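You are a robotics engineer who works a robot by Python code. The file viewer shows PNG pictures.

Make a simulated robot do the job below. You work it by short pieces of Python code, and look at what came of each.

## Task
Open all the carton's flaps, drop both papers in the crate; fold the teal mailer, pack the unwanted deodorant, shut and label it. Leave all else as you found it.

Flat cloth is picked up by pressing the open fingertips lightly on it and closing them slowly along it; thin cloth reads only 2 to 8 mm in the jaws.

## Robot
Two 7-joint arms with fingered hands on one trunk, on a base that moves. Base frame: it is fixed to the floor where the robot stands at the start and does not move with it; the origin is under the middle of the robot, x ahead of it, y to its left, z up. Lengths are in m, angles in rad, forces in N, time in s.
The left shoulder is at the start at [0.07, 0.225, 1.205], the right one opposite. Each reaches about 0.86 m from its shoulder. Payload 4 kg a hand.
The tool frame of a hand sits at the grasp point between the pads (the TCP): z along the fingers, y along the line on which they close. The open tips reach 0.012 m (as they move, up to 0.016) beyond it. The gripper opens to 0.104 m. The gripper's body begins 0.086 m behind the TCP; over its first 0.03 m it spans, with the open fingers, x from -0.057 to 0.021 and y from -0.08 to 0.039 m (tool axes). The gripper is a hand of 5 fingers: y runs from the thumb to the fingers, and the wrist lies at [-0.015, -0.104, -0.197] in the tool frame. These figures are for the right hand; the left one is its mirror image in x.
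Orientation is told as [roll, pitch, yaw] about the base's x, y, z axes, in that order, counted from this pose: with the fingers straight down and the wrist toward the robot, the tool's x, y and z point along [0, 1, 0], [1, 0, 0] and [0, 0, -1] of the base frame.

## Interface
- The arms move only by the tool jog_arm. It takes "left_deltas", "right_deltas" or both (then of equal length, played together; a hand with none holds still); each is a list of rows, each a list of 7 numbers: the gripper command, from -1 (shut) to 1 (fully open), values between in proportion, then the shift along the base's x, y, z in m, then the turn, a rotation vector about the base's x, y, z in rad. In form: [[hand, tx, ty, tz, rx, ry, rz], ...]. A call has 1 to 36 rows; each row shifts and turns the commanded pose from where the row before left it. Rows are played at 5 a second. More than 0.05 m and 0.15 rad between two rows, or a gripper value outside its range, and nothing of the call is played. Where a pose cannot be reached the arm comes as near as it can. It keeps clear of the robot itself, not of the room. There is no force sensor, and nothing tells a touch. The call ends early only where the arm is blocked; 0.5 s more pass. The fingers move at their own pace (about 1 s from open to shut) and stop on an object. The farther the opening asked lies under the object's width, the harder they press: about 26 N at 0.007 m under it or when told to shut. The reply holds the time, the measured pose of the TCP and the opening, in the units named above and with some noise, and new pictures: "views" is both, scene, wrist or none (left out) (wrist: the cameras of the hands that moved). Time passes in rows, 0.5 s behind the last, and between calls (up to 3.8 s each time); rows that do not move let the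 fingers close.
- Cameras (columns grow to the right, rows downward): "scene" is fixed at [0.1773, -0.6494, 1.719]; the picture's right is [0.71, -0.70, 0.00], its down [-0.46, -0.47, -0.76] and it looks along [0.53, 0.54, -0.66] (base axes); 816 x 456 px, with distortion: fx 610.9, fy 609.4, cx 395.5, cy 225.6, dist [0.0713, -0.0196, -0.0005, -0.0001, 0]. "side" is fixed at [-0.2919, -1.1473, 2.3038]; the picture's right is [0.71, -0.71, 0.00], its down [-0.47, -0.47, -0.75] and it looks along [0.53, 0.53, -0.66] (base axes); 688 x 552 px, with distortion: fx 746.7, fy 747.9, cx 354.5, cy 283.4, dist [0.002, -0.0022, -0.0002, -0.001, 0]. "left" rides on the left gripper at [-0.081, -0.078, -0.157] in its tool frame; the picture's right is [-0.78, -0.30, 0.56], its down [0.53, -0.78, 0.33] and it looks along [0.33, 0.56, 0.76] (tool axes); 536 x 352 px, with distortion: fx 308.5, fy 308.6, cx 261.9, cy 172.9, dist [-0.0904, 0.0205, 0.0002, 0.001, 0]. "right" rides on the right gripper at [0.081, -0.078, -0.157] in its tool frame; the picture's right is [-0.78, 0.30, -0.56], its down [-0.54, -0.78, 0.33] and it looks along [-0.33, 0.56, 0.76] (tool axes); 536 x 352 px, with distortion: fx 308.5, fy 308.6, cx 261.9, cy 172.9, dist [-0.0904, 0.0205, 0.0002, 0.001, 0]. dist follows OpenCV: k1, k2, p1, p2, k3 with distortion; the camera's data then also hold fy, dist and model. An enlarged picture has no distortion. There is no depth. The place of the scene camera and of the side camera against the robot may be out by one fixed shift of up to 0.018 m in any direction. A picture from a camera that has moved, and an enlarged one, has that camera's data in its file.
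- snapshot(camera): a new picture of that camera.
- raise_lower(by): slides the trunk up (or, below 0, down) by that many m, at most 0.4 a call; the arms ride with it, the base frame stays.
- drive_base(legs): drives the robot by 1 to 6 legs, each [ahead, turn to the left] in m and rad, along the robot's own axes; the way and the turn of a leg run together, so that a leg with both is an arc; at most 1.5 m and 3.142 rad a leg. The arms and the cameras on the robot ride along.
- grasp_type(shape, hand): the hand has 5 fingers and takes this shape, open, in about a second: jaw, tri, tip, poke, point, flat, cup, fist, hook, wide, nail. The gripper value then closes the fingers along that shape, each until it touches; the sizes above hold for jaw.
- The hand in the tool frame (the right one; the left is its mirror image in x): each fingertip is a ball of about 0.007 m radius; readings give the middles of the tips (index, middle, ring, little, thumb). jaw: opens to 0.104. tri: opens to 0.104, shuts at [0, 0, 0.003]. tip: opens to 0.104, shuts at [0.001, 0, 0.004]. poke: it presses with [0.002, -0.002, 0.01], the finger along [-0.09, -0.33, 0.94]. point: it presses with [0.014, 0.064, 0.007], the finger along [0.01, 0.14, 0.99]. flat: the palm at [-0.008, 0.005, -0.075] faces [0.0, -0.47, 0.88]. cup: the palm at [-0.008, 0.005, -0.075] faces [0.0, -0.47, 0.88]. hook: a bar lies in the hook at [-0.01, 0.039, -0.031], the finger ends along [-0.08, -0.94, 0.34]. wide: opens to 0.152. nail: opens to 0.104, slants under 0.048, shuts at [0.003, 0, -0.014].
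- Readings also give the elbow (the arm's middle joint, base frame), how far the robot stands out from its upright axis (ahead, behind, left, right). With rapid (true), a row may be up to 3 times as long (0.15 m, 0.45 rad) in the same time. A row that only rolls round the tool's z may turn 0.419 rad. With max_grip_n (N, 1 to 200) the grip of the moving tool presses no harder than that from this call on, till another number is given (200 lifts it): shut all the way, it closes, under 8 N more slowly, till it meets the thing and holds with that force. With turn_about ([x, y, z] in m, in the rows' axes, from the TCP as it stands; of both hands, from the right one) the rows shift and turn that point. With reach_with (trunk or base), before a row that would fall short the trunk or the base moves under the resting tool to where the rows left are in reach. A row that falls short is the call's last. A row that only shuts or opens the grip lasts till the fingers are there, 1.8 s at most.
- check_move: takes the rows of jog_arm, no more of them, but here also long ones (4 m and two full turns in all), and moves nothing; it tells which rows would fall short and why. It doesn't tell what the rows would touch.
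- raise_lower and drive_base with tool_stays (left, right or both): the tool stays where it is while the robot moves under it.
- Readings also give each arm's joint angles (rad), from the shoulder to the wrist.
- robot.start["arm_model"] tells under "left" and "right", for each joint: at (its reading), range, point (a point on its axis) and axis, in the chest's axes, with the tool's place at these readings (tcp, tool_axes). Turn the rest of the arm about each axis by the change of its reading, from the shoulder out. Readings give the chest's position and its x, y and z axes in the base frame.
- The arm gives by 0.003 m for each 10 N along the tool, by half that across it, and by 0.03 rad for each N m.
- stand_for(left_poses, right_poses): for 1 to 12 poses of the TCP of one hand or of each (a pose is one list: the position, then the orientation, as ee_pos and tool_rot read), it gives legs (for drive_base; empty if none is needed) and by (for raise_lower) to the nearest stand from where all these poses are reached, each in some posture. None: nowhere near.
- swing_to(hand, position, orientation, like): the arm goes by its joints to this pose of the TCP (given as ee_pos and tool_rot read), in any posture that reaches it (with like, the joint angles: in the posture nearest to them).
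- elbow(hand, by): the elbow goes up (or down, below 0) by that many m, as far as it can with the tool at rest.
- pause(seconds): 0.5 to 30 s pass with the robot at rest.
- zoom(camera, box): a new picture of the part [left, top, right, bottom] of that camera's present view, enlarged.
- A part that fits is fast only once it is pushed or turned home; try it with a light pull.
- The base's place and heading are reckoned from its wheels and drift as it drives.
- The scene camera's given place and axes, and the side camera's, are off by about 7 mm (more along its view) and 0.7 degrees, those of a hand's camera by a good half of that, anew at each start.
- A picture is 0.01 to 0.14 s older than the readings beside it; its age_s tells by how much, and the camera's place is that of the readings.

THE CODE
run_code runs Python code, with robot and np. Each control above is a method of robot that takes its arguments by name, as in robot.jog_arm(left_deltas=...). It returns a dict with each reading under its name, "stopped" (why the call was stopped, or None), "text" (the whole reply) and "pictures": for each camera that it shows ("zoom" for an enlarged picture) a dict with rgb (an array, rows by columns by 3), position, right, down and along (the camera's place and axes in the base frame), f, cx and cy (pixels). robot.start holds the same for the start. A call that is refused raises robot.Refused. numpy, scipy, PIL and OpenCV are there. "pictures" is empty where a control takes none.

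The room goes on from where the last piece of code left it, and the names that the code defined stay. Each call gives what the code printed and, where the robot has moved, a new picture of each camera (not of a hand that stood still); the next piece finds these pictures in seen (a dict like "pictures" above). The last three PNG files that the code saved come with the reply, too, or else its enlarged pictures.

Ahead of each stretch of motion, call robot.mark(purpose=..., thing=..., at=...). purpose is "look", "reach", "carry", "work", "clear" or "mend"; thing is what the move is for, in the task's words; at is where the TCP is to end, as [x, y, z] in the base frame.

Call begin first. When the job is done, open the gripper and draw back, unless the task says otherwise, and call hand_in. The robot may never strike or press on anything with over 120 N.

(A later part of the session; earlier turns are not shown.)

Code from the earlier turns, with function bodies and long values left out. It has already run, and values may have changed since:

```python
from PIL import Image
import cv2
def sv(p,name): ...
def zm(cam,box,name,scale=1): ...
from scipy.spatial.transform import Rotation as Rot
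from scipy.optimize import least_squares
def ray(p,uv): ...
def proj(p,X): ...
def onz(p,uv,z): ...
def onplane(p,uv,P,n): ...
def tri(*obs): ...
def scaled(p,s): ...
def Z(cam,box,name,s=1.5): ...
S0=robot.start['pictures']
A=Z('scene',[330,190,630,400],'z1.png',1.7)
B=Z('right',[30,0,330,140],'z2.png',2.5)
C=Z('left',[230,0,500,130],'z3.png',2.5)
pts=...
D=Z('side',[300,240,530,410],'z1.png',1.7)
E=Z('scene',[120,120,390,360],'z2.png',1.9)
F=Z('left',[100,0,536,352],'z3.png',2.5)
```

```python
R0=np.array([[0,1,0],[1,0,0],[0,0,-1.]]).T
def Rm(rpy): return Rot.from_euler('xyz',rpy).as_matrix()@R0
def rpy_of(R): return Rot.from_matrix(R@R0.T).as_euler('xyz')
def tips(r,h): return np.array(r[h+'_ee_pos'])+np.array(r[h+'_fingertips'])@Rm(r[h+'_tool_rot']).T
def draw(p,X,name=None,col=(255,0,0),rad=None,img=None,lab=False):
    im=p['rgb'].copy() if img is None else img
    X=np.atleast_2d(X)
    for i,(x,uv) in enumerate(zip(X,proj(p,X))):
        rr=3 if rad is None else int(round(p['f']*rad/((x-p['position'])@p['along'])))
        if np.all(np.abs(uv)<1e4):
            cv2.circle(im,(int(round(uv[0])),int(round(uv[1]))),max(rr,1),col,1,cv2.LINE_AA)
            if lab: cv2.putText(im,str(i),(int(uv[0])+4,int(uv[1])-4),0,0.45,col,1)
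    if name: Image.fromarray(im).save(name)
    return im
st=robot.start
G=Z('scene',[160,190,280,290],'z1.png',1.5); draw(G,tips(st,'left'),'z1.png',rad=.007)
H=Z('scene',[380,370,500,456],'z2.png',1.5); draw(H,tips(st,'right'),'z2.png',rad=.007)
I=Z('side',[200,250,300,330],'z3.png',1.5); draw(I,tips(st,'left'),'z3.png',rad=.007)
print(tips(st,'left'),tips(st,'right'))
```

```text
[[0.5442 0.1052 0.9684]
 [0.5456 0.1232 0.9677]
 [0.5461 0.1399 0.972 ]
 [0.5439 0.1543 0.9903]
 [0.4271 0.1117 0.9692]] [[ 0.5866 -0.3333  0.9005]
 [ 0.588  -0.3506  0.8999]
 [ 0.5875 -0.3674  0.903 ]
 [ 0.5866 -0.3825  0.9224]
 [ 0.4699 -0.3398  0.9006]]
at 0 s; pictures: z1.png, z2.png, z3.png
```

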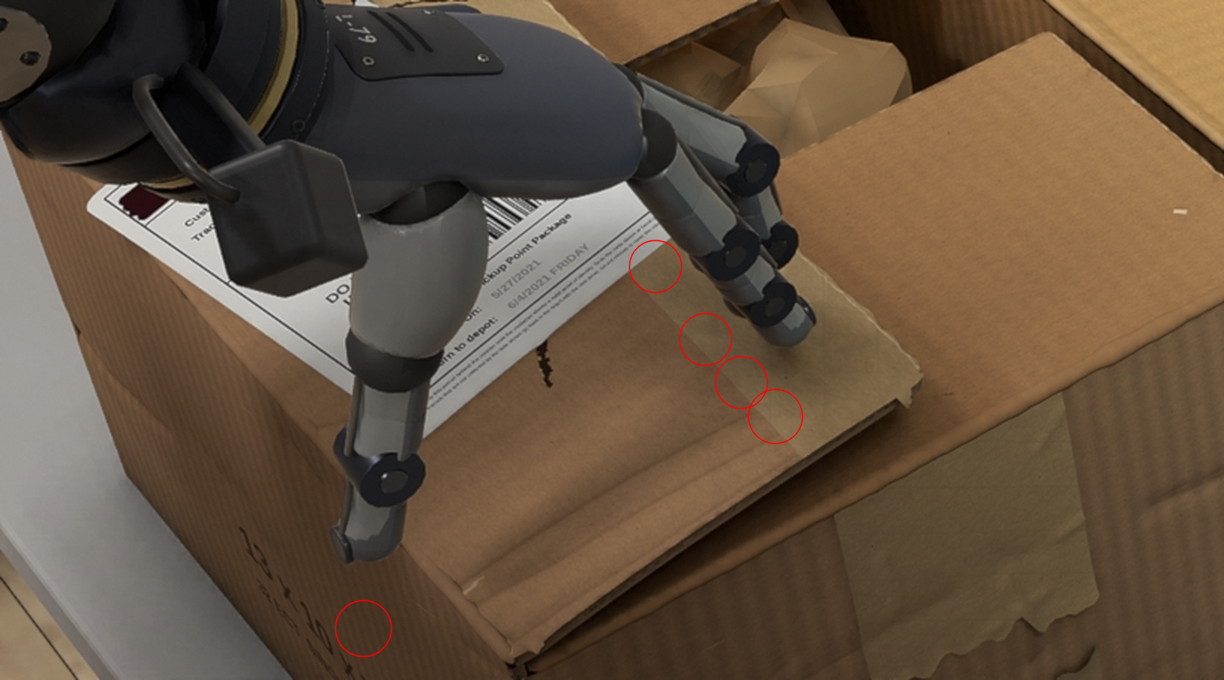

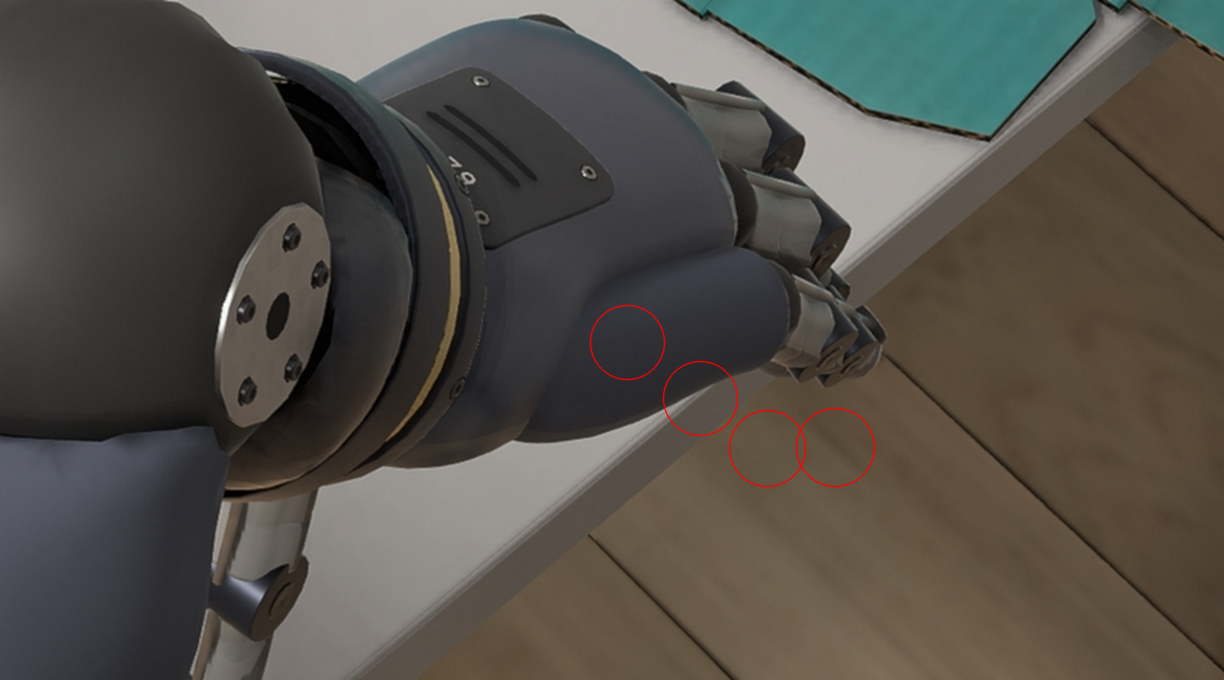

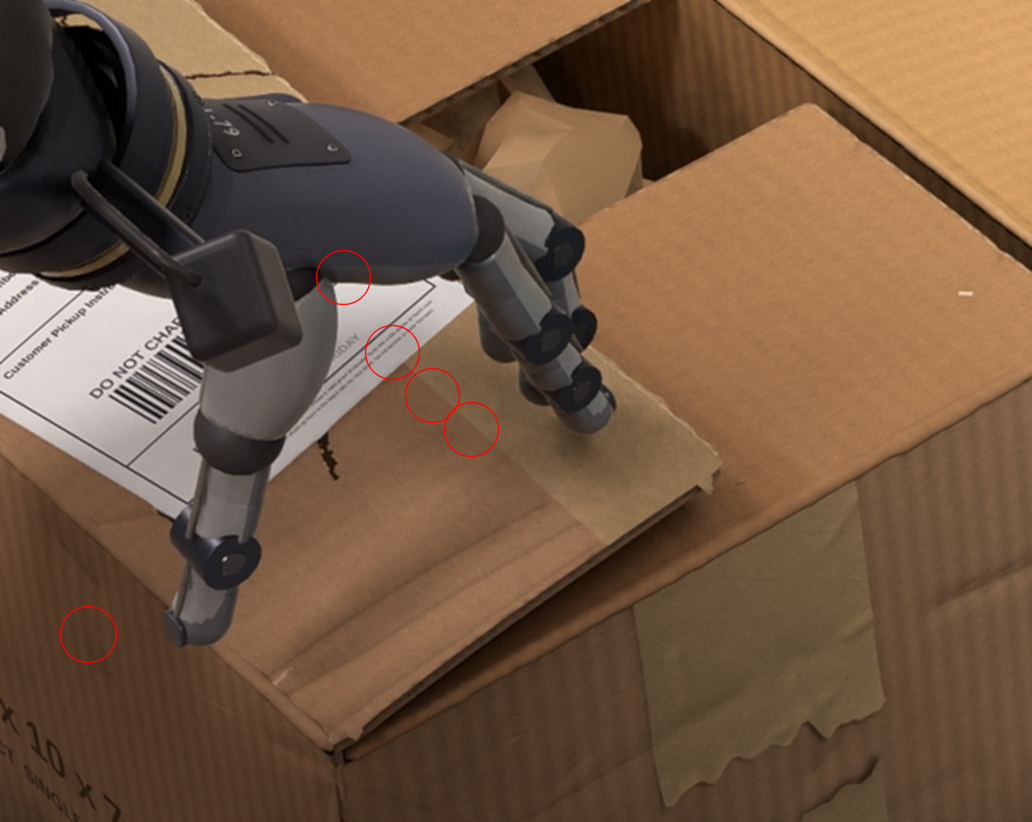

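```python
J=Z('side',[330,350,430,430],'z1.png',1.5); draw(J,tips(st,'right'),'z1.png',rad=.007)
K=Z('left',[170,110,340,352],'z2.png',2.5); draw(K,tips(st,'left'),'z2.png',rad=.007)
L=Z('right',[190,110,360,352],'z3.png',2.5); draw(L,tips(st,'right'),'z3.png',rad=.007)
```

```text
at 0 s; pictures: z1.png, z2.png, z3.png
```

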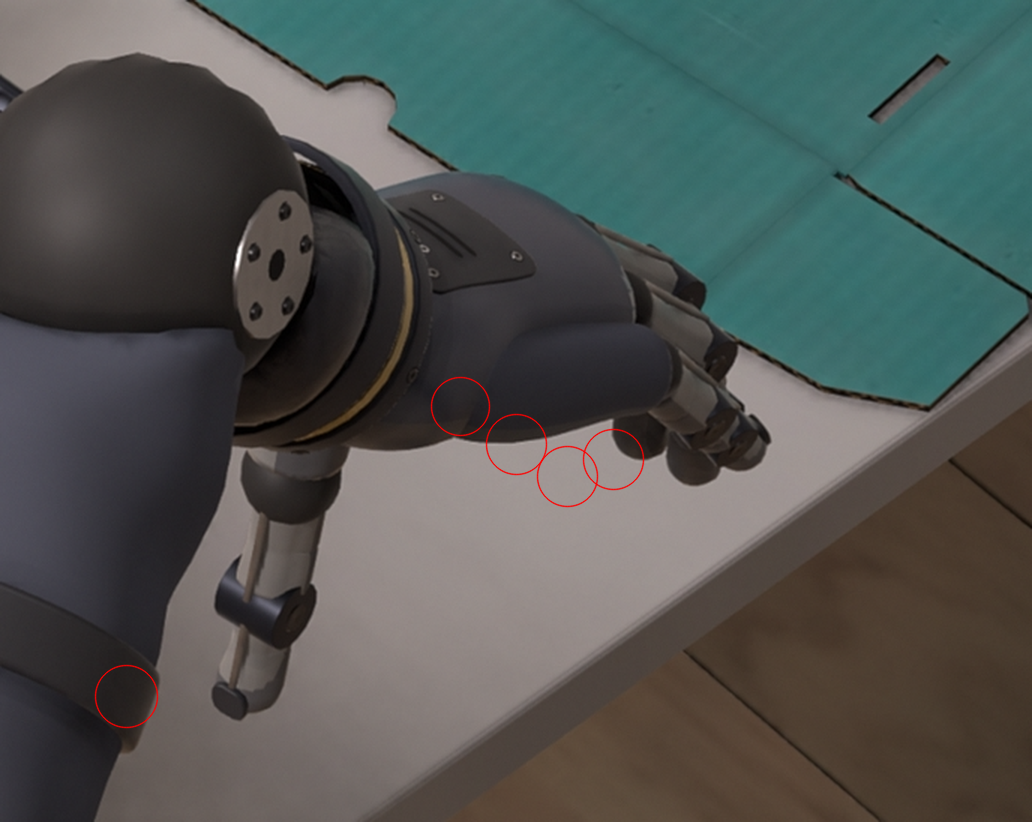

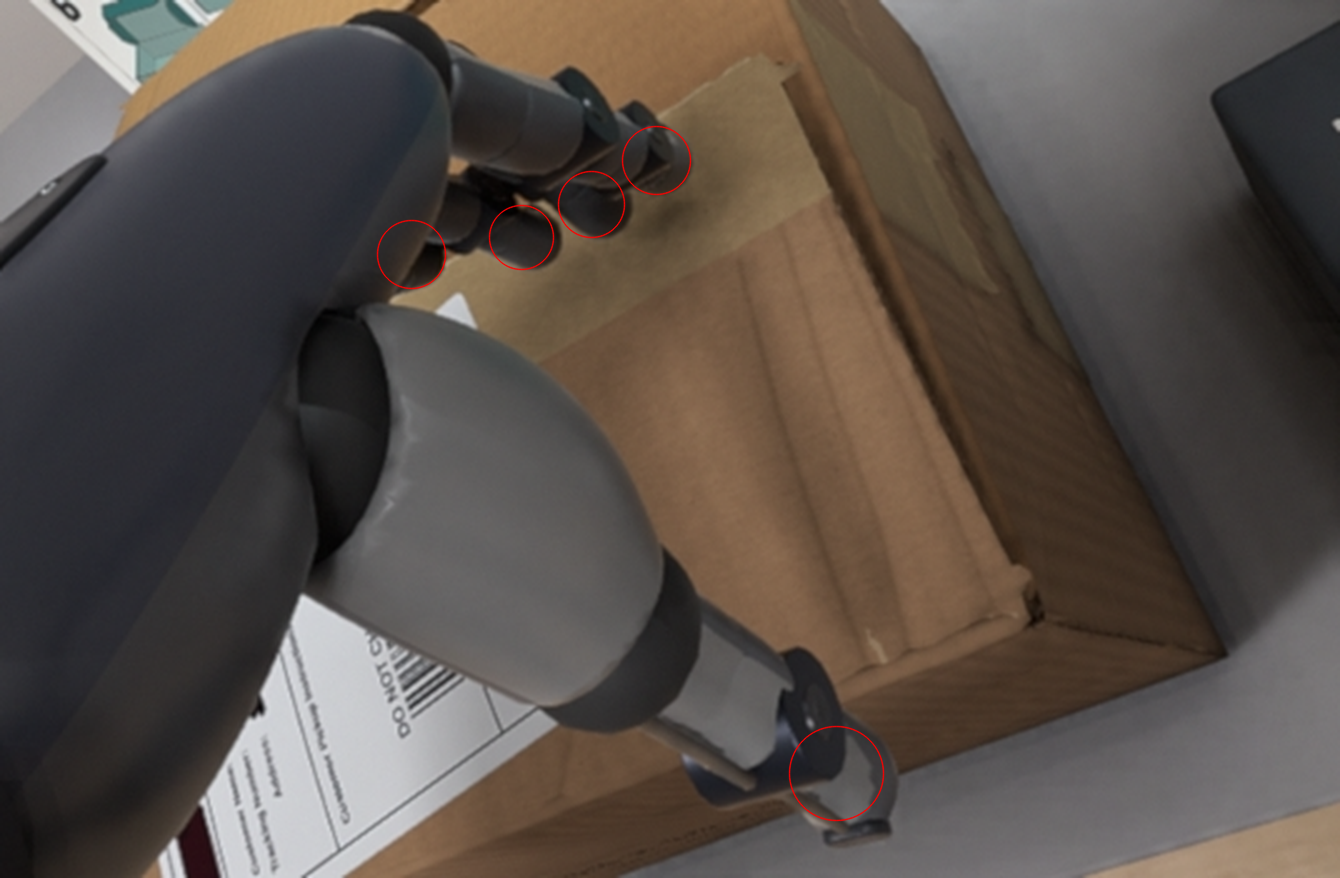

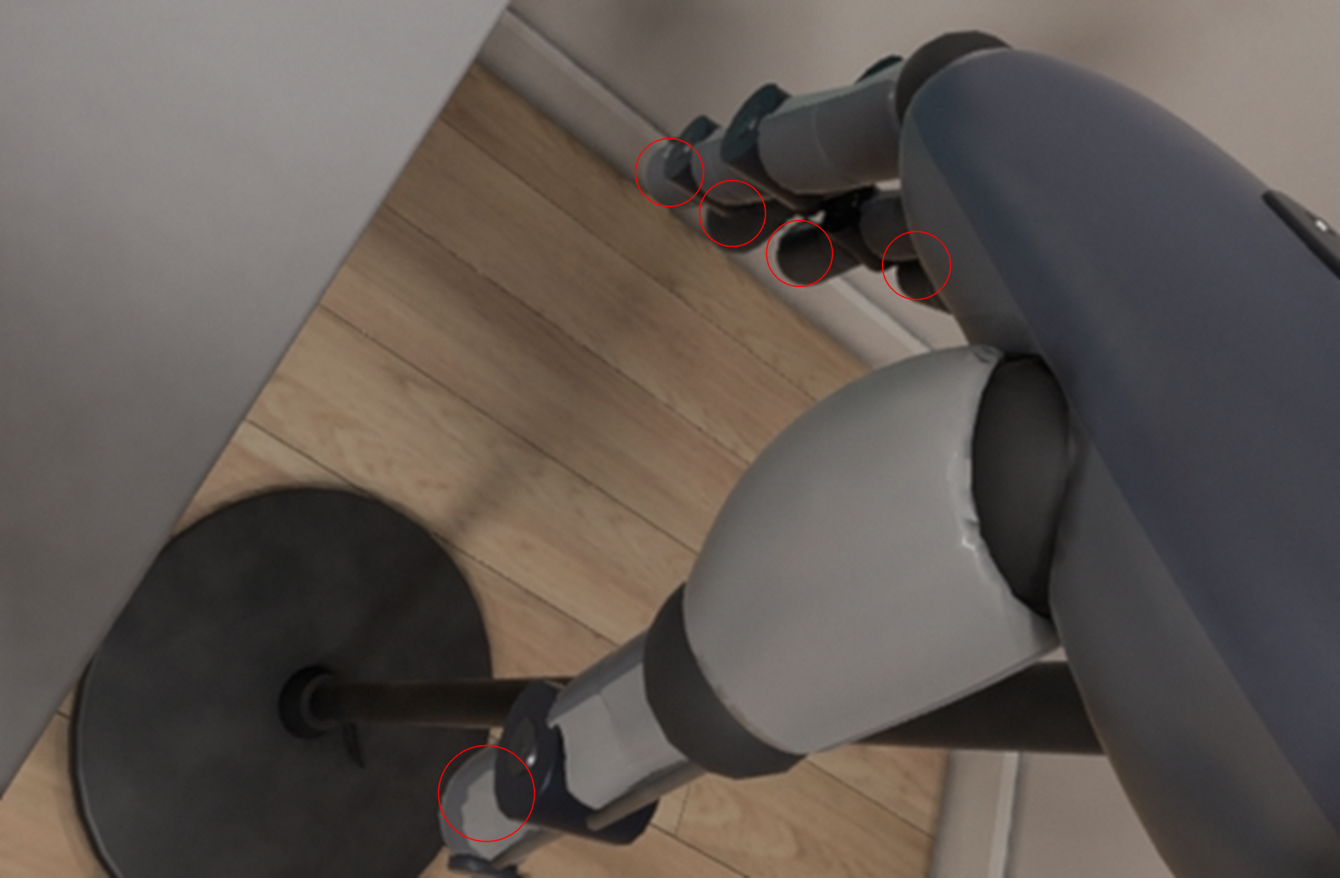

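```python
for p,c in [(A,'scene'),(B,'right'),(C,'left'),(D,'side'),(E,'scene'),(F,'left'),(G,'scene'),(H,'scene'),(I,'side'),(J,'side'),(K,'left'),(L,'right')]: p['cam']=c
CAL={c:np.zeros(6) for c in ['scene','side','left','right']}
def corr(p,cam=None,cal=None):
    cam=cam or p['cam']; v=(cal or CAL)[cam]
    raw=p.get('raw',None) or {k:np.array(p[k],float) for k in ['position','right','down','along']}
    M=np.stack([raw['right'],raw['down'],raw['along']],1)
    U,_,Vt=np.linalg.svd(M); M=U@Vt
    M2=M@Rot.from_rotvec(v[3:]).as_matrix()
    q=dict(p); q['raw']=raw; q['cam']=cam; q['position']=raw['position']+M@v[:3]; q['right'],q['down'],q['along']=M2.T
    return q
add={'notchL':(D,(313,635)),'notchR':(D,(345,655)),'FRear_tip':(D,(611,793)),'FRbase':(D,(566,679)),'BRbase':(D,(732,528)),'BRear':(D,(881,538)),'tablecorner':(D,(1140,420)),
'FLcorner':(D,(178,547)),'FLear':(D,(110,474)),'FLbase':(D,(254,482)),'BLbase':(D,(427,348)),'BLear':(D,(389,258)),'Lwing':(D,(552,164)),'lidBL':(D,(508,295))}
for k,v in add.items(): pts[k].append(v)
pts['Lin_f']=[(A,(183,248)),(D,(85,367))]
pts['Lin_b']=[(A,(334,136)),(D,(238,251))]
pts['Rwing']=[(A,(1069,293)),(D,(987,401))]
pts['lidBR']=[(A,(882,351)),(D,(793,458))]
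pts['lidFL']=[(A,(727,75)),(D,(653,182))]
flat=[k for k in pts if k!='tablecorner']
pts['c_FRtop']=[(E,(601,603)),(F,(874,692)),(I,(337,757))]
pts['c_FRbot']=[(E,(661,828)),(F,(998,712))]
pts['c_BRtop']=[(E,(1022,377)),(F,(648,147))]
pts['c_speck']=[(G,(1180,211)),(F,(602,224)),(I,(965,293))]
pts['c_nearflap']=[(G,(908,405)),(K,(797,66)),(I,(708,492))]
pts['c_farflapR']=[(E,(1192,321)),(F,(626,55)),(D,(208,184))]
pts['card_TL']=[(corr(S0['scene'],'scene'),(342.5,35.5)),(F,(81,157))]
pts['c_BRbot']=[(E,(1046,597)),(D,(61,471))]
tl,tr=tips(st,'left'),tips(st,'right')
known=[(G,(787,323),tl[0]),(G,(370,534),tl[4]),(H,(850,352),tr[3]),(I,(583,409),tl[0]),(I,(205,617),tl[4]),(J,(743,447),tr[3]),(J,(692,460),tr[2]),(J,(639,434),tr[1]),(J,(251,685),tr[4]),
(K,(660,162),tl[0]),(K,(598,205),tl[1]),(K,(529,237),tl[2]),(K,(850,780),tl[4]),(L,(673,178),tr[0]),(L,(737,220),tr[1]),(L,(806,253),tr[2]),(L,(488,803),tr[4])]
cams=['scene','side','left','right']
def BA(pts,known,flat):
    names=list(pts); X0=np.array([tri(*pts[k])[0] for k in names])
    for i,k in enumerate(names):
        if k in flat: X0[i]=onz(pts[k][0][0],pts[k][0][1],0.76)
    def res(v):
        cal={c:v[6*i:6*i+6] for i,c in enumerate(cams)}; zt=v[24]; X=v[25:].reshape(-1,3); out=[]; cache={}
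        def cp(p):
            if id(p) not in cache: cache[id(p)]=corr(p,cal=cal)
            return cache[id(p)]
        for k,x in zip(names,X):
            for p,uv in pts[k]:
                q=cp(p); out+=list((proj(q,x)[0]-uv)/q['f']*np.linalg.norm(x-q['position'])/0.0007)
            if k in flat: out.append((x[2]-zt)/0.0005)
        for p,uv,x in known:
            q=cp(p); out+=list((proj(q,x)[0]-uv)/q['f']*np.linalg.norm(x-q['position'])/0.0012)
        for c in cams:
            s=(0.014,0.012) if c in('scene','side') else (0.003,0.006)
            out+=list(cal[c][:3]/s[0])+list(cal[c][3:]/s[1])
        return np.array(out)
    s=least_squares(res,np.r_[np.zeros(24),0.76,X0.ravel()],loss='soft_l1',x_scale=0.01)
    return s,names
s,names=BA(pts,known,flat)
for i,c in enumerate(cams): CAL[c]=s.x[6*i:6*i+6]; print(c,CAL[c])
print('zt',s.x[24],'rms',np.sqrt(np.mean(s.fun**2)),np.abs(s.fun).max())
P={k:x for k,x in zip(names,s.x[25:].reshape(-1,3))}
for k in names: print(k,P[k],tri(*[(corr(p),uv) for p,uv in pts[k]])[1])
cov=np.linalg.inv(s.jac.T@s.jac); print('sd z',np.sqrt(cov[24,24]))
```

```text
scene [-0.0076  0.0018  0.0045 -0.019   0.003  -0.0074]
side [-0.0015 -0.0032  0.0141 -0.0045 -0.0149  0.0029]
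left [-0.002   0.0009  0.0013  0.0054  0.0022  0.0003]
right [ 0.0006 -0.0023  0.0005 -0.0055 -0.0071 -0.0001]
zt 0.7509661626575002 rms 0.447816034786332 2.4075678751993856
notchL [ 0.7085 -0.1222  0.7509] [0.0005, 0.0003, 0.0003, 0.0004]
notchR [ 0.7102 -0.1451  0.7508] [0.0001, 0.0002, 0.0002, 0.0001]
FRcorner [ 0.7182 -0.2469  0.7509] [0.0001, 0.0001]
FRear_tip [ 0.7401 -0.3137  0.751 ] [0.0002, 0.0004, 0.0002]
FRbase [ 0.7827 -0.2425  0.751 ] [0.0002, 0.0002, 0.0002]
BRbase [ 0.9338 -0.232   0.751 ] [0.0005, 0.0001, 0.0005]
Rin_f [ 0.8024 -0.3846  0.7508] [0.0003, 0.0003]
Rin_b [ 0.9357 -0.3742  0.751 ] [0.0, 0.0]
BRear [ 0.9864 -0.2964  0.7511] [0.0005, 0.0004, 0.0002]
tablecorner [ 1.1722 -0.3394  0.7453] [0.0003, 0.0001, 0.0002]
FLcorner [ 0.7016 -0.0213  0.7509] [0.0002, 0.0, 0.0002]
FLear [0.7137 0.0486 0.7511] [0.0001, 0.0004, 0.0003]
FLbase [ 0.767  -0.0154  0.7512] [0.0003, 0.0006, 0.0004]
BLbase [ 0.9183 -0.0059  0.7508] [0.0006, 0.0002, 0.0005]
BLear [0.96   0.0649 0.7512] [0.0003, 0.0001, 0.0003]
Lwing [1.0952 0.0551 0.751 ] [0.0002, 0.0004, 0.0002]
lidBL [ 0.9865 -0.0086  0.7509] [0.0003, 0.0005, 0.0002]
Lin_f [0.7636 0.1256 0.751 ] [0.0002, 0.0002]
Lin_b [0.8991 0.1357 0.751 ] [0.0001, 0.0001]
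Rwing [ 1.1177 -0.2694  0.751 ] [0.0004, 0.0004]
lidBR [ 1.0004 -0.2197  0.7509] [0.0002, 0.0002]
lidFL [ 1.1271 -0.001   0.751 ] [0.0001, 0.0001]
c_FRtop [0.4443 0.0881 0.9247] [0.0009, 0.0012, 0.0004]
c_FRbot [0.4426 0.0877 0.7487] [0.0007, 0.0007]
c_BRtop [0.6952 0.0731 0.9253] [0.0004, 0.0004]
c_speck [0.6729 0.1089 0.9261] [0.0001, 0.0001, 0.0001]
c_nearflap [0.5587 0.0754 0.9499] [0.0003, 0.0006, 0.0004]
c_farflapR [0.8116 0.0648 0.9005] [0.0001, 0.0005, 0.0006]
card_TL [1.1427 0.5355 1.0104] [0.0005, 0.0005]
c_BRbot [0.7001 0.0764 0.7433] [0.0001, 0.0001]
sd z 0.0015469772097343312
at 0 s; pictures: none, as the robot has not moved
```

```python
def Z(cam,box,name,s=1.5):
    p=robot.zoom(camera=cam,box=box)['pictures']['zoom']; q=corr(scaled(p,s),cam)
    if name: sv(q,name)
    return q
def ortho(p,z,xr,yr,res=0.0005,name=None,grid=0.05,frame=None):
    xs=np.arange(xr[1],xr[0],-res); ys=np.arange(yr[1],yr[0],-res)
    Xg,Yg=np.meshgrid(xs,ys,indexing='ij')
    W=np.stack([Xg.ravel(),Yg.ravel(),np.full(Xg.size,z)],1)
    if frame is not None: W=frame(W)
    uv=proj(p,W).reshape(*Xg.shape,2).astype(np.float32)
    im=cv2.remap(p['rgb'],uv[...,0],uv[...,1],cv2.INTER_CUBIC)
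    ov=im.copy()
    for x in np.arange(np.ceil(xr[0]/grid)*grid,xr[1],grid):
        r=int(round((xr[1]-x)/res)); cv2.line(ov,(0,r),(im.shape[1],r),(255,255,0),1); cv2.putText(im,'%.2f'%x,(2,r-2),0,0.45,(255,0,0),1); cv2.putText(ov,'%.2f'%x,(2,r-2),0,0.45,(255,0,0),1)
    for y in np.arange(np.ceil(yr[0]/grid)*grid,yr[1],grid):
        c=int(round((yr[1]-y)/res)); cv2.line(ov,(c,0),(c,im.shape[0]),(255,255,0),1); cv2.putText(im,'%.2f'%y,(c+2,12),0,0.45,(255,0,0),1); cv2.putText(ov,'%.2f'%y,(c+2,12),0,0.45,(255,0,0),1)
    im=cv2.addWeighted(im,0.75,ov,0.25,0)
    if name: Image.fromarray(im).save(name)
    return im
mc=(P['FRbase']+P['BRbase']+P['FLbase']+P['BLbase'])/4
dy=(P['FLbase']+P['BLbase']-P['FRbase']-P['BRbase']); myaw=np.arctan2(-dy[0],dy[1]); print(mc,myaw)
def MF(W,c=None,yaw=None):
    c=mc if c is None else c; yaw=myaw if yaw is None else yaw
    return np.asarray(W)@Rot.from_euler('z',yaw).as_matrix().T+np.array([c[0],c[1],0])
ortho(corr(A),0.751,(-0.17,0.38),(-0.3,0.3),name='z1.png',frame=MF,grid=0.02,res=0.0005)
W=Z('scene',[0,0,400,250],'z2.png',1.7)
ortho(corr(E),0.925,(0.35,0.9),(0.0,0.5),name='z3.png')
```

```text
[ 0.8504 -0.1239  0.751 ] 0.06857861656556244
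at 0 s; pictures: z1.png, z2.png, z3.png
```

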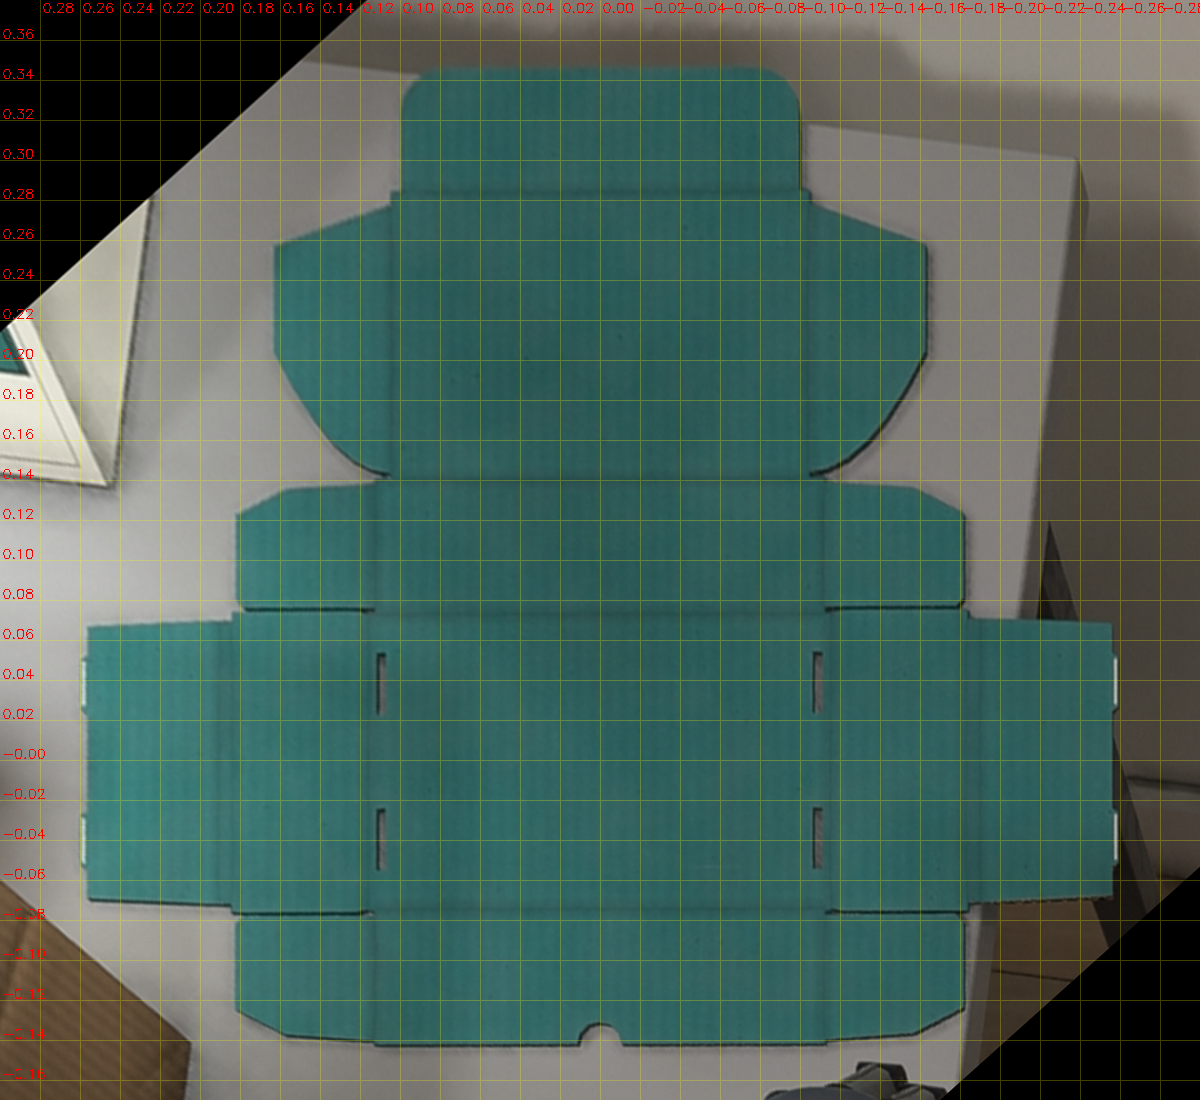

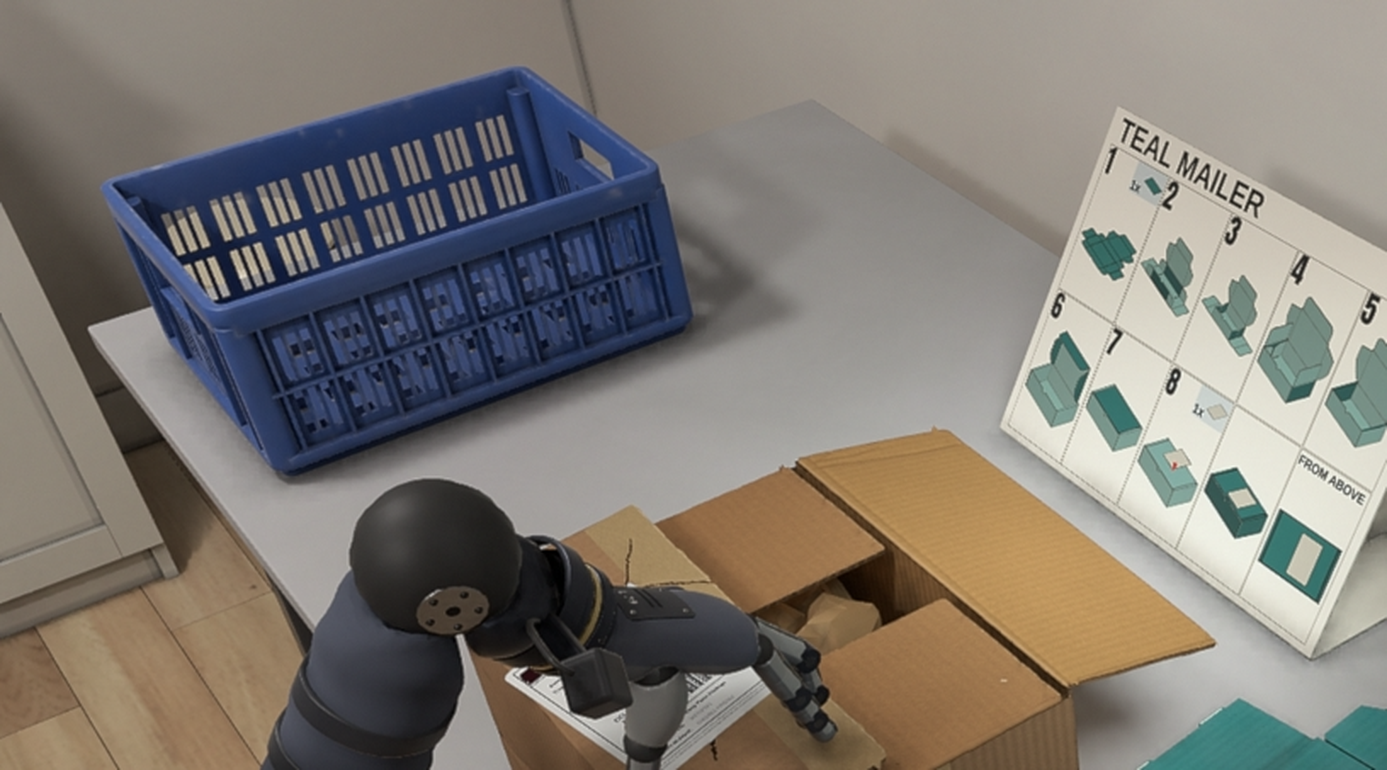

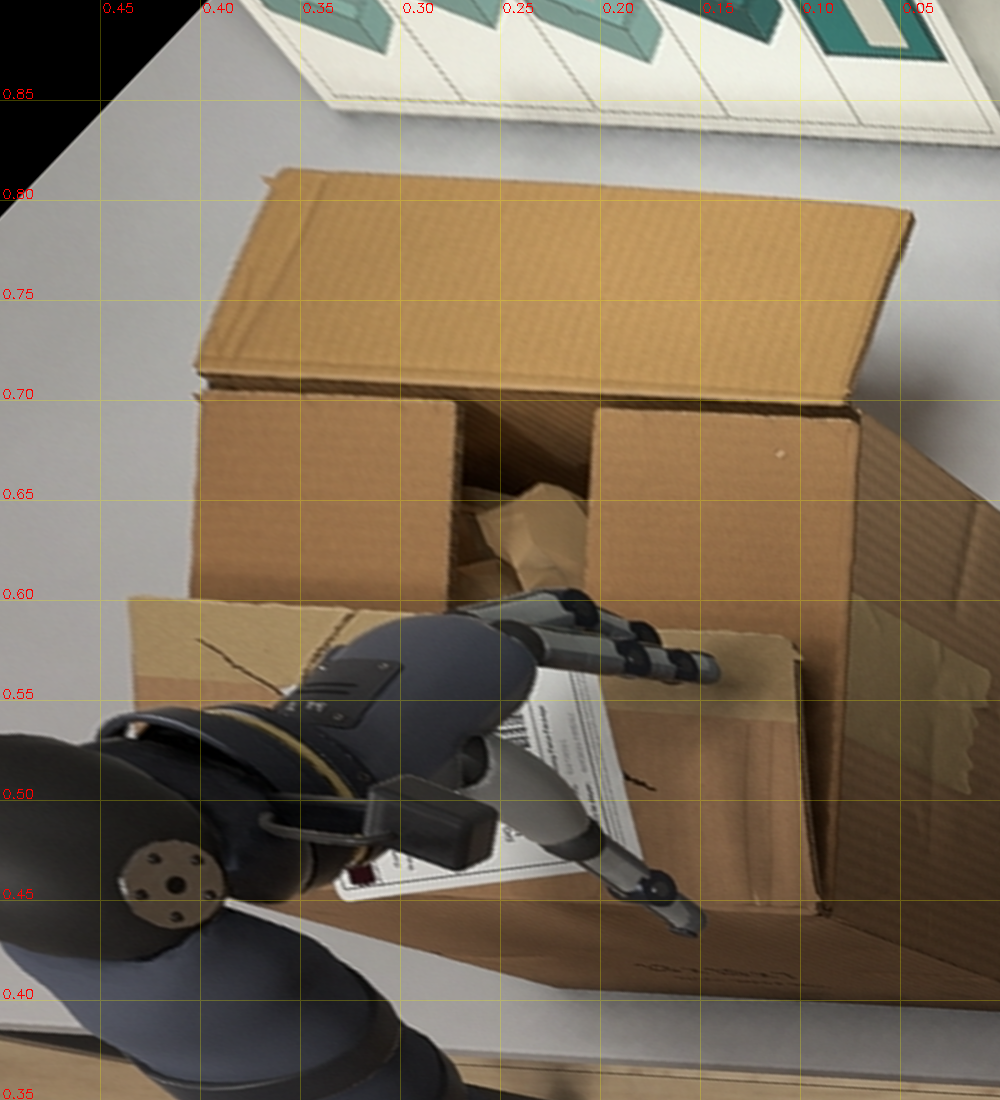

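```python
import time
Gc,Ic,Kc,Ec,Fc,Ac,Dc=[corr(p) for p in (G,I,K,E,F,A,D)]
pl=np.array(st['left_ee_pos']); Rl=Rm(st['left_tool_rot'])
for n,o in {'idxPIP':[(Gc,(737,257)),(Ic,(548,340)),(Kc,(587,103))],'idxDIP':[(Gc,(775,302)),(Ic,(583,388)),(Kc,(655,140))],'thIP':[(Gc,(391,481)),(Ic,(233,563)),(Kc,(813,722))],
 'idxMCP':[(Gc,(648,145)),(Ic,(478,228)),(Kc,(400,70))],'thMCP':[(Gc,(395,350)),(Ic,(240,432)),(Kc,(610,640))],'thbase':[(Gc,(420,190)),(Kc,(380,450))]}.items():
    X,e=tri(*o); print(n,Rl.T@(X-pl),e)
zt=0.749
for n,uv in {'crate_bot_near':(283,478),'crate_bot_right':(692,330),'table_FL':(88,328),'table_BL':(812,100),'table_front':(310,625),'card_BL':(1001,430),'card_BR':(1310,657)}.items(): print(n,onz(W,uv,zt))
for z in (0.90,0.92,0.94):
    print(z,[onz(W,uv,z) for uv in [(222,315),(660,165),(522,68),(103,185)]])
Sc=corr(S0['scene'],'scene'); Sd=corr(S0['side'],'side'); Sr=corr(S0['right'],'right'); Sl=corr(S0['left'],'left')
print('table FR',onz(Sd,(317,462),zt),onz(Sd,(250,405),zt), 'lampbase',onz(Sr,(168,303),0.03),onz(Sr,(168,248),0.03))
M1=Z('scene',[225,305,360,420],'z1.png',1.5)
M2=Z('left',[380,50,536,270],'z2.png',2.5)
M3=Z('side',[0,180,400,552],'z3.png',1.8)
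```

```text
idxPIP [-0.0151  0.044  -0.0357] [0.0007, 0.0004, 0.0009]
idxDIP [-0.0115  0.0537 -0.0099] [0.0007, 0.0008, 0.0011]
thIP [-0.0081 -0.0538 -0.0185] [0.0004, 0.0008, 0.0005]
idxMCP [-0.0102  0.0303 -0.0773] [0.0004, 0.0008, 0.0008]
thMCP [-0.0035 -0.0423 -0.0519] [0.0003, 0.0005, 0.0005]
thbase [-0.0064 -0.0269 -0.0908] [0.0035, 0.0035]
crate_bot_near [0.4996 0.9184 0.749 ]
crate_bot_right [0.8843 0.8872 0.749 ]
table_FL [0.4685 1.29   0.749 ]
table_BL [1.2556 1.235  0.749 ]
table_front [0.4318 0.7085 0.749 ]
card_BL [0.9933 0.5467 0.749 ]
card_BR [0.973  0.1334 0.749 ]
0.9 [array([0.5084, 0.9335, 0.9   ]), array([0.9065, 0.922 , 0.9   ]), array([0.917 , 1.2039, 0.9   ]), array([0.5218, 1.2337, 0.9   ])]
0.92 [array([0.5002, 0.8948, 0.92  ]), array([0.8885, 0.8836, 0.92  ]), array([0.8988, 1.1586, 0.92  ]), array([0.5133, 1.1877, 0.92  ])]
0.94 [array([0.492 , 0.8561, 0.94  ]), array([0.8705, 0.8452, 0.94  ]), array([0.8805, 1.1133, 0.94  ]), array([0.5047, 1.1416, 0.94  ])]
table FR [ 0.3902 -0.2882  0.749 ] [ 0.3842 -0.0314  0.749 ] lampbase [ 0.5693 -0.5606  0.03  ] [ 0.7236 -0.4819  0.03  ]
at 0 s; pictures: z1.png, z2.png, z3.png
```

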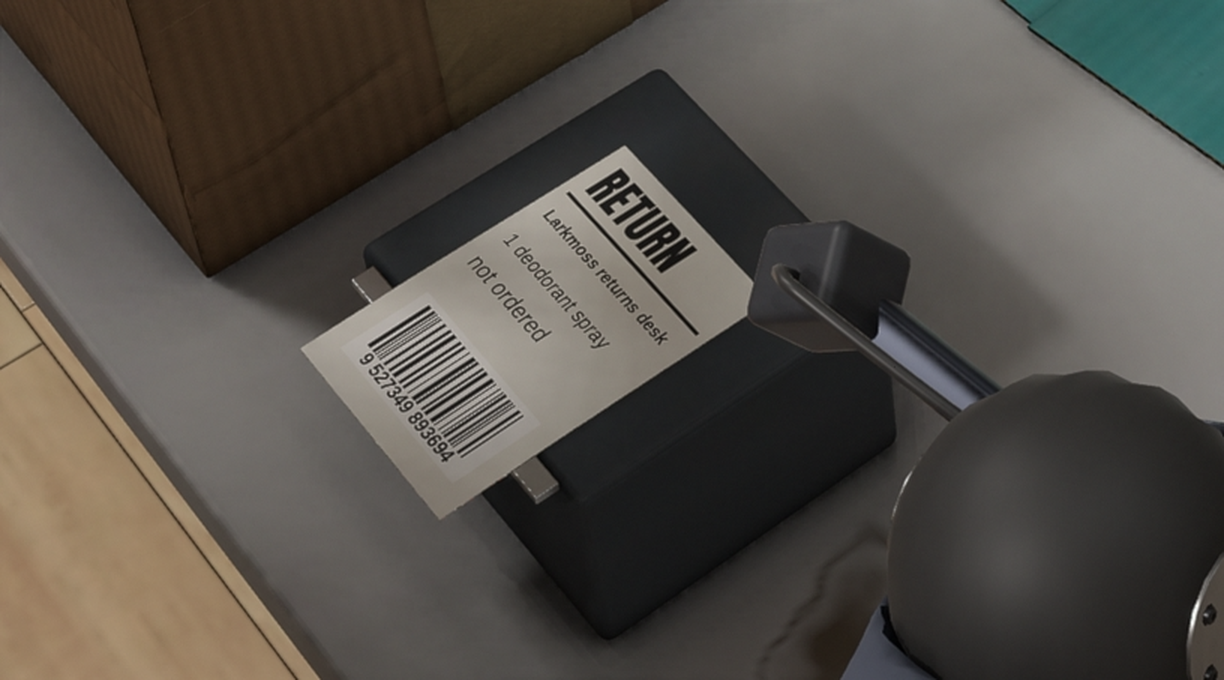

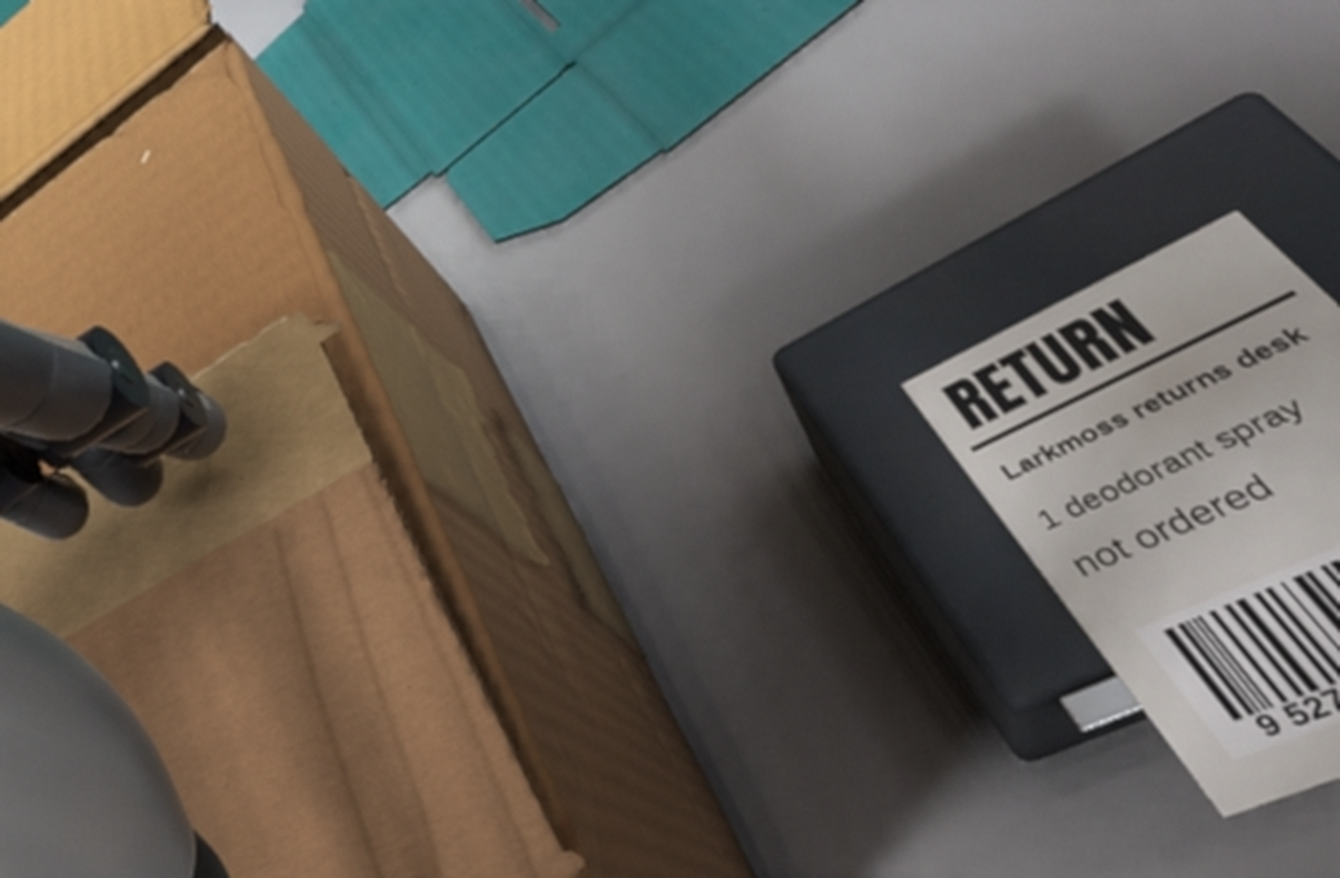

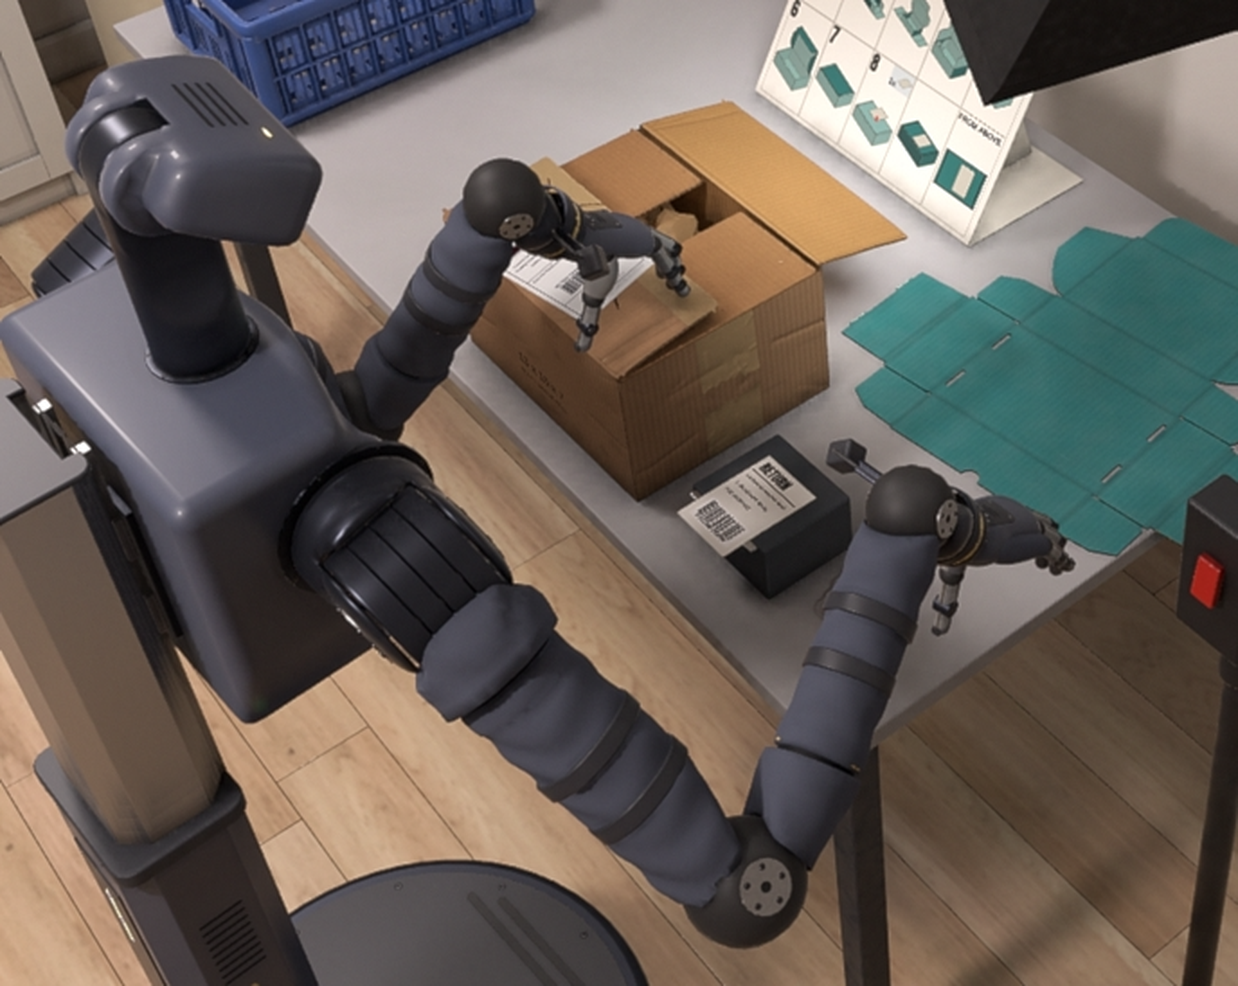

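```python
for n,o in {'lab_FL':[(M1,(302,348)),(M2,(1225,816)),(M3,(677,514))],'lab_BL':[(M1,(625,146)),(M2,(902,383)),(M3,(771,454))],'lab_BR':[(M2,(1237,210)),(M3,(817,494))],
  'bar':[(M1,(698,333)),(M2,(1296,292))],'disp_BL':[(M1,(659,71)),(M2,(776,360))]}.items(): print(n,*tri(*o))
print('soft',tri((Sc,(461.5,45.5)),(Sd,(375,217.5))))
o,d=ray(Sd,(579,152)); print([o+d*t for t in (1.2,1.3,1.4,1.5,1.6)])
print('head',[onplane(Sd,uv,[0,y,0],[0,1,0]) for uv,y in [((119,243),-0.06),((70,200),0.05),((110,270),-0.06)]])
print('torso',[onplane(M3,uv,[0,y,0],[0,1,0]) for uv,y in [((250,722),-0.15),((367,655),-0.15),((180,515),-0.15)]])
print('lampswitch',onplane(Sd,(465,400),[0.57,-0.56,0],[1,1,0]), onplane(Sd,(525,20),[0.57,-0.56,0],[1,1,0]))
AM=robot.start['arm_model']
def fk(h,q,chest=np.zeros(3),Rc=np.eye(3),full=False):
    m=AM[h]; Tm=np.eye(4); pts_=[]; axs=[]
    for i in range(7):
        a=np.array(m['axis'][i],float); a/=np.linalg.norm(a); p=np.array(m['point'][i])
        pts_.append(Tm[:3,:3]@p+Tm[:3,3]); axs.append(Tm[:3,:3]@a)
        R=Rot.from_rotvec(a*(q[i]-m['at'][i])).as_matrix(); E_=np.eye(4); E_[:3,:3]=R; E_[:3,3]=p-R@p; Tm=Tm@E_
    pos=Rc@(Tm[:3,:3]@np.array(m['tcp'])+Tm[:3,3])+chest
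    R=Rc@Tm[:3,:3]@np.array(m['tool_axes']).T
    if full: return pos,R,np.array(pts_)@Rc.T+chest,np.array(axs)@Rc.T
    return pos,R
def ik(h,pos,R,q0,chest,Rc=np.eye(3),iters=60,wn=0.0,elb_up=0.0):
    lo,hi=np.array(AM[h]['range']).T; q=np.array(q0,float)
    for it in range(iters):
        p,Rq,pt,ax=fk(h,q,chest,Rc,True)
        e=np.r_[pos-p,0.3*Rot.from_matrix(R@Rq.T).as_rotvec()]
        if np.linalg.norm(e)<1e-4: break
        Jm=np.vstack([np.cross(ax,p-pt).T,0.3*ax.T])
        act=np.ones(7,bool)
        for _ in range(3):
            Ja=Jm*act; dq=Ja.T@np.linalg.solve(Ja@Ja.T+1e-4*np.eye(6),e)
            bad=((q+dq>hi-0.02)&(dq>0))|((q+dq<lo+0.02)&(dq<0))
            if not (bad&act).any(): break
            act&=~bad
        mx=np.abs(dq).max()
        if mx>0.25: dq*=0.25/mx
        q=np.clip(q+dq,lo,hi)
    p,Rq,pt,ax=fk(h,q,chest,Rc,True)
    return q,np.linalg.norm(pos-p),np.linalg.norm(Rot.from_matrix(R@Rq.T).as_rotvec()),pt[3]
ch=np.array(st['chest position'])
for h in ('left','right'):
    p,R,pt,ax=fk(h,st[h+'_joint angles'],ch,full=True); print(p,rpy_of(R),np.linalg.norm(pt[3]-pt[1]),np.linalg.norm(pt[5]-pt[3]))
help(robot.check_move)
```

```text
lab_FL [ 0.426  -0.0107  0.8229] [0.0006, 0.0006, 0.001]
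lab_BL [ 0.5401 -0.0179  0.8258] [0.0012, 0.0003, 0.0014]
lab_BR [ 0.5358 -0.0927  0.8278] [0.0015, 0.0015]
bar [ 0.512  -0.0882  0.8254] [0.0, 0.0]
disp_BL [0.5666 0.0014 0.8207] [0.0002, 0.0002]
soft (array([ 0.421 , -0.4467,  1.5629]), [0.0029, 0.0029])
[array([ 0.6381, -0.6703,  1.6872]), array([ 0.7149, -0.6314,  1.6364]), array([ 0.7918, -0.5924,  1.5856]), array([ 0.8686, -0.5535,  1.5348]), array([ 0.9455, -0.5146,  1.484 ])]
head [array([ 0.1491, -0.06  ,  1.4441]), array([0.1256, 0.05  , 1.497 ]), array([ 0.1184, -0.06  ,  1.3976])]
torso [array([-0.0521, -0.15  ,  1.0873]), array([ 0.045 , -0.15  ,  1.0774]), array([-0.0434, -0.15  ,  1.309 ])]
lampswitch [ 0.5771 -0.5671  1.0657] [ 0.5858 -0.5758  1.8796]
[0.4868 0.1125 0.9731] [ 0.0005 -0.0007  0.001 ] 0.3306747488543479 0.3106488988079835
[ 0.5305 -0.3394  0.9048] [-0.0007 -0.0003  0.0009] 0.3305980191388343 0.31060074044042235
Help on function call in module __main__:

call(**given)
at 0 s; pictures: none, as the robot has not moved
```

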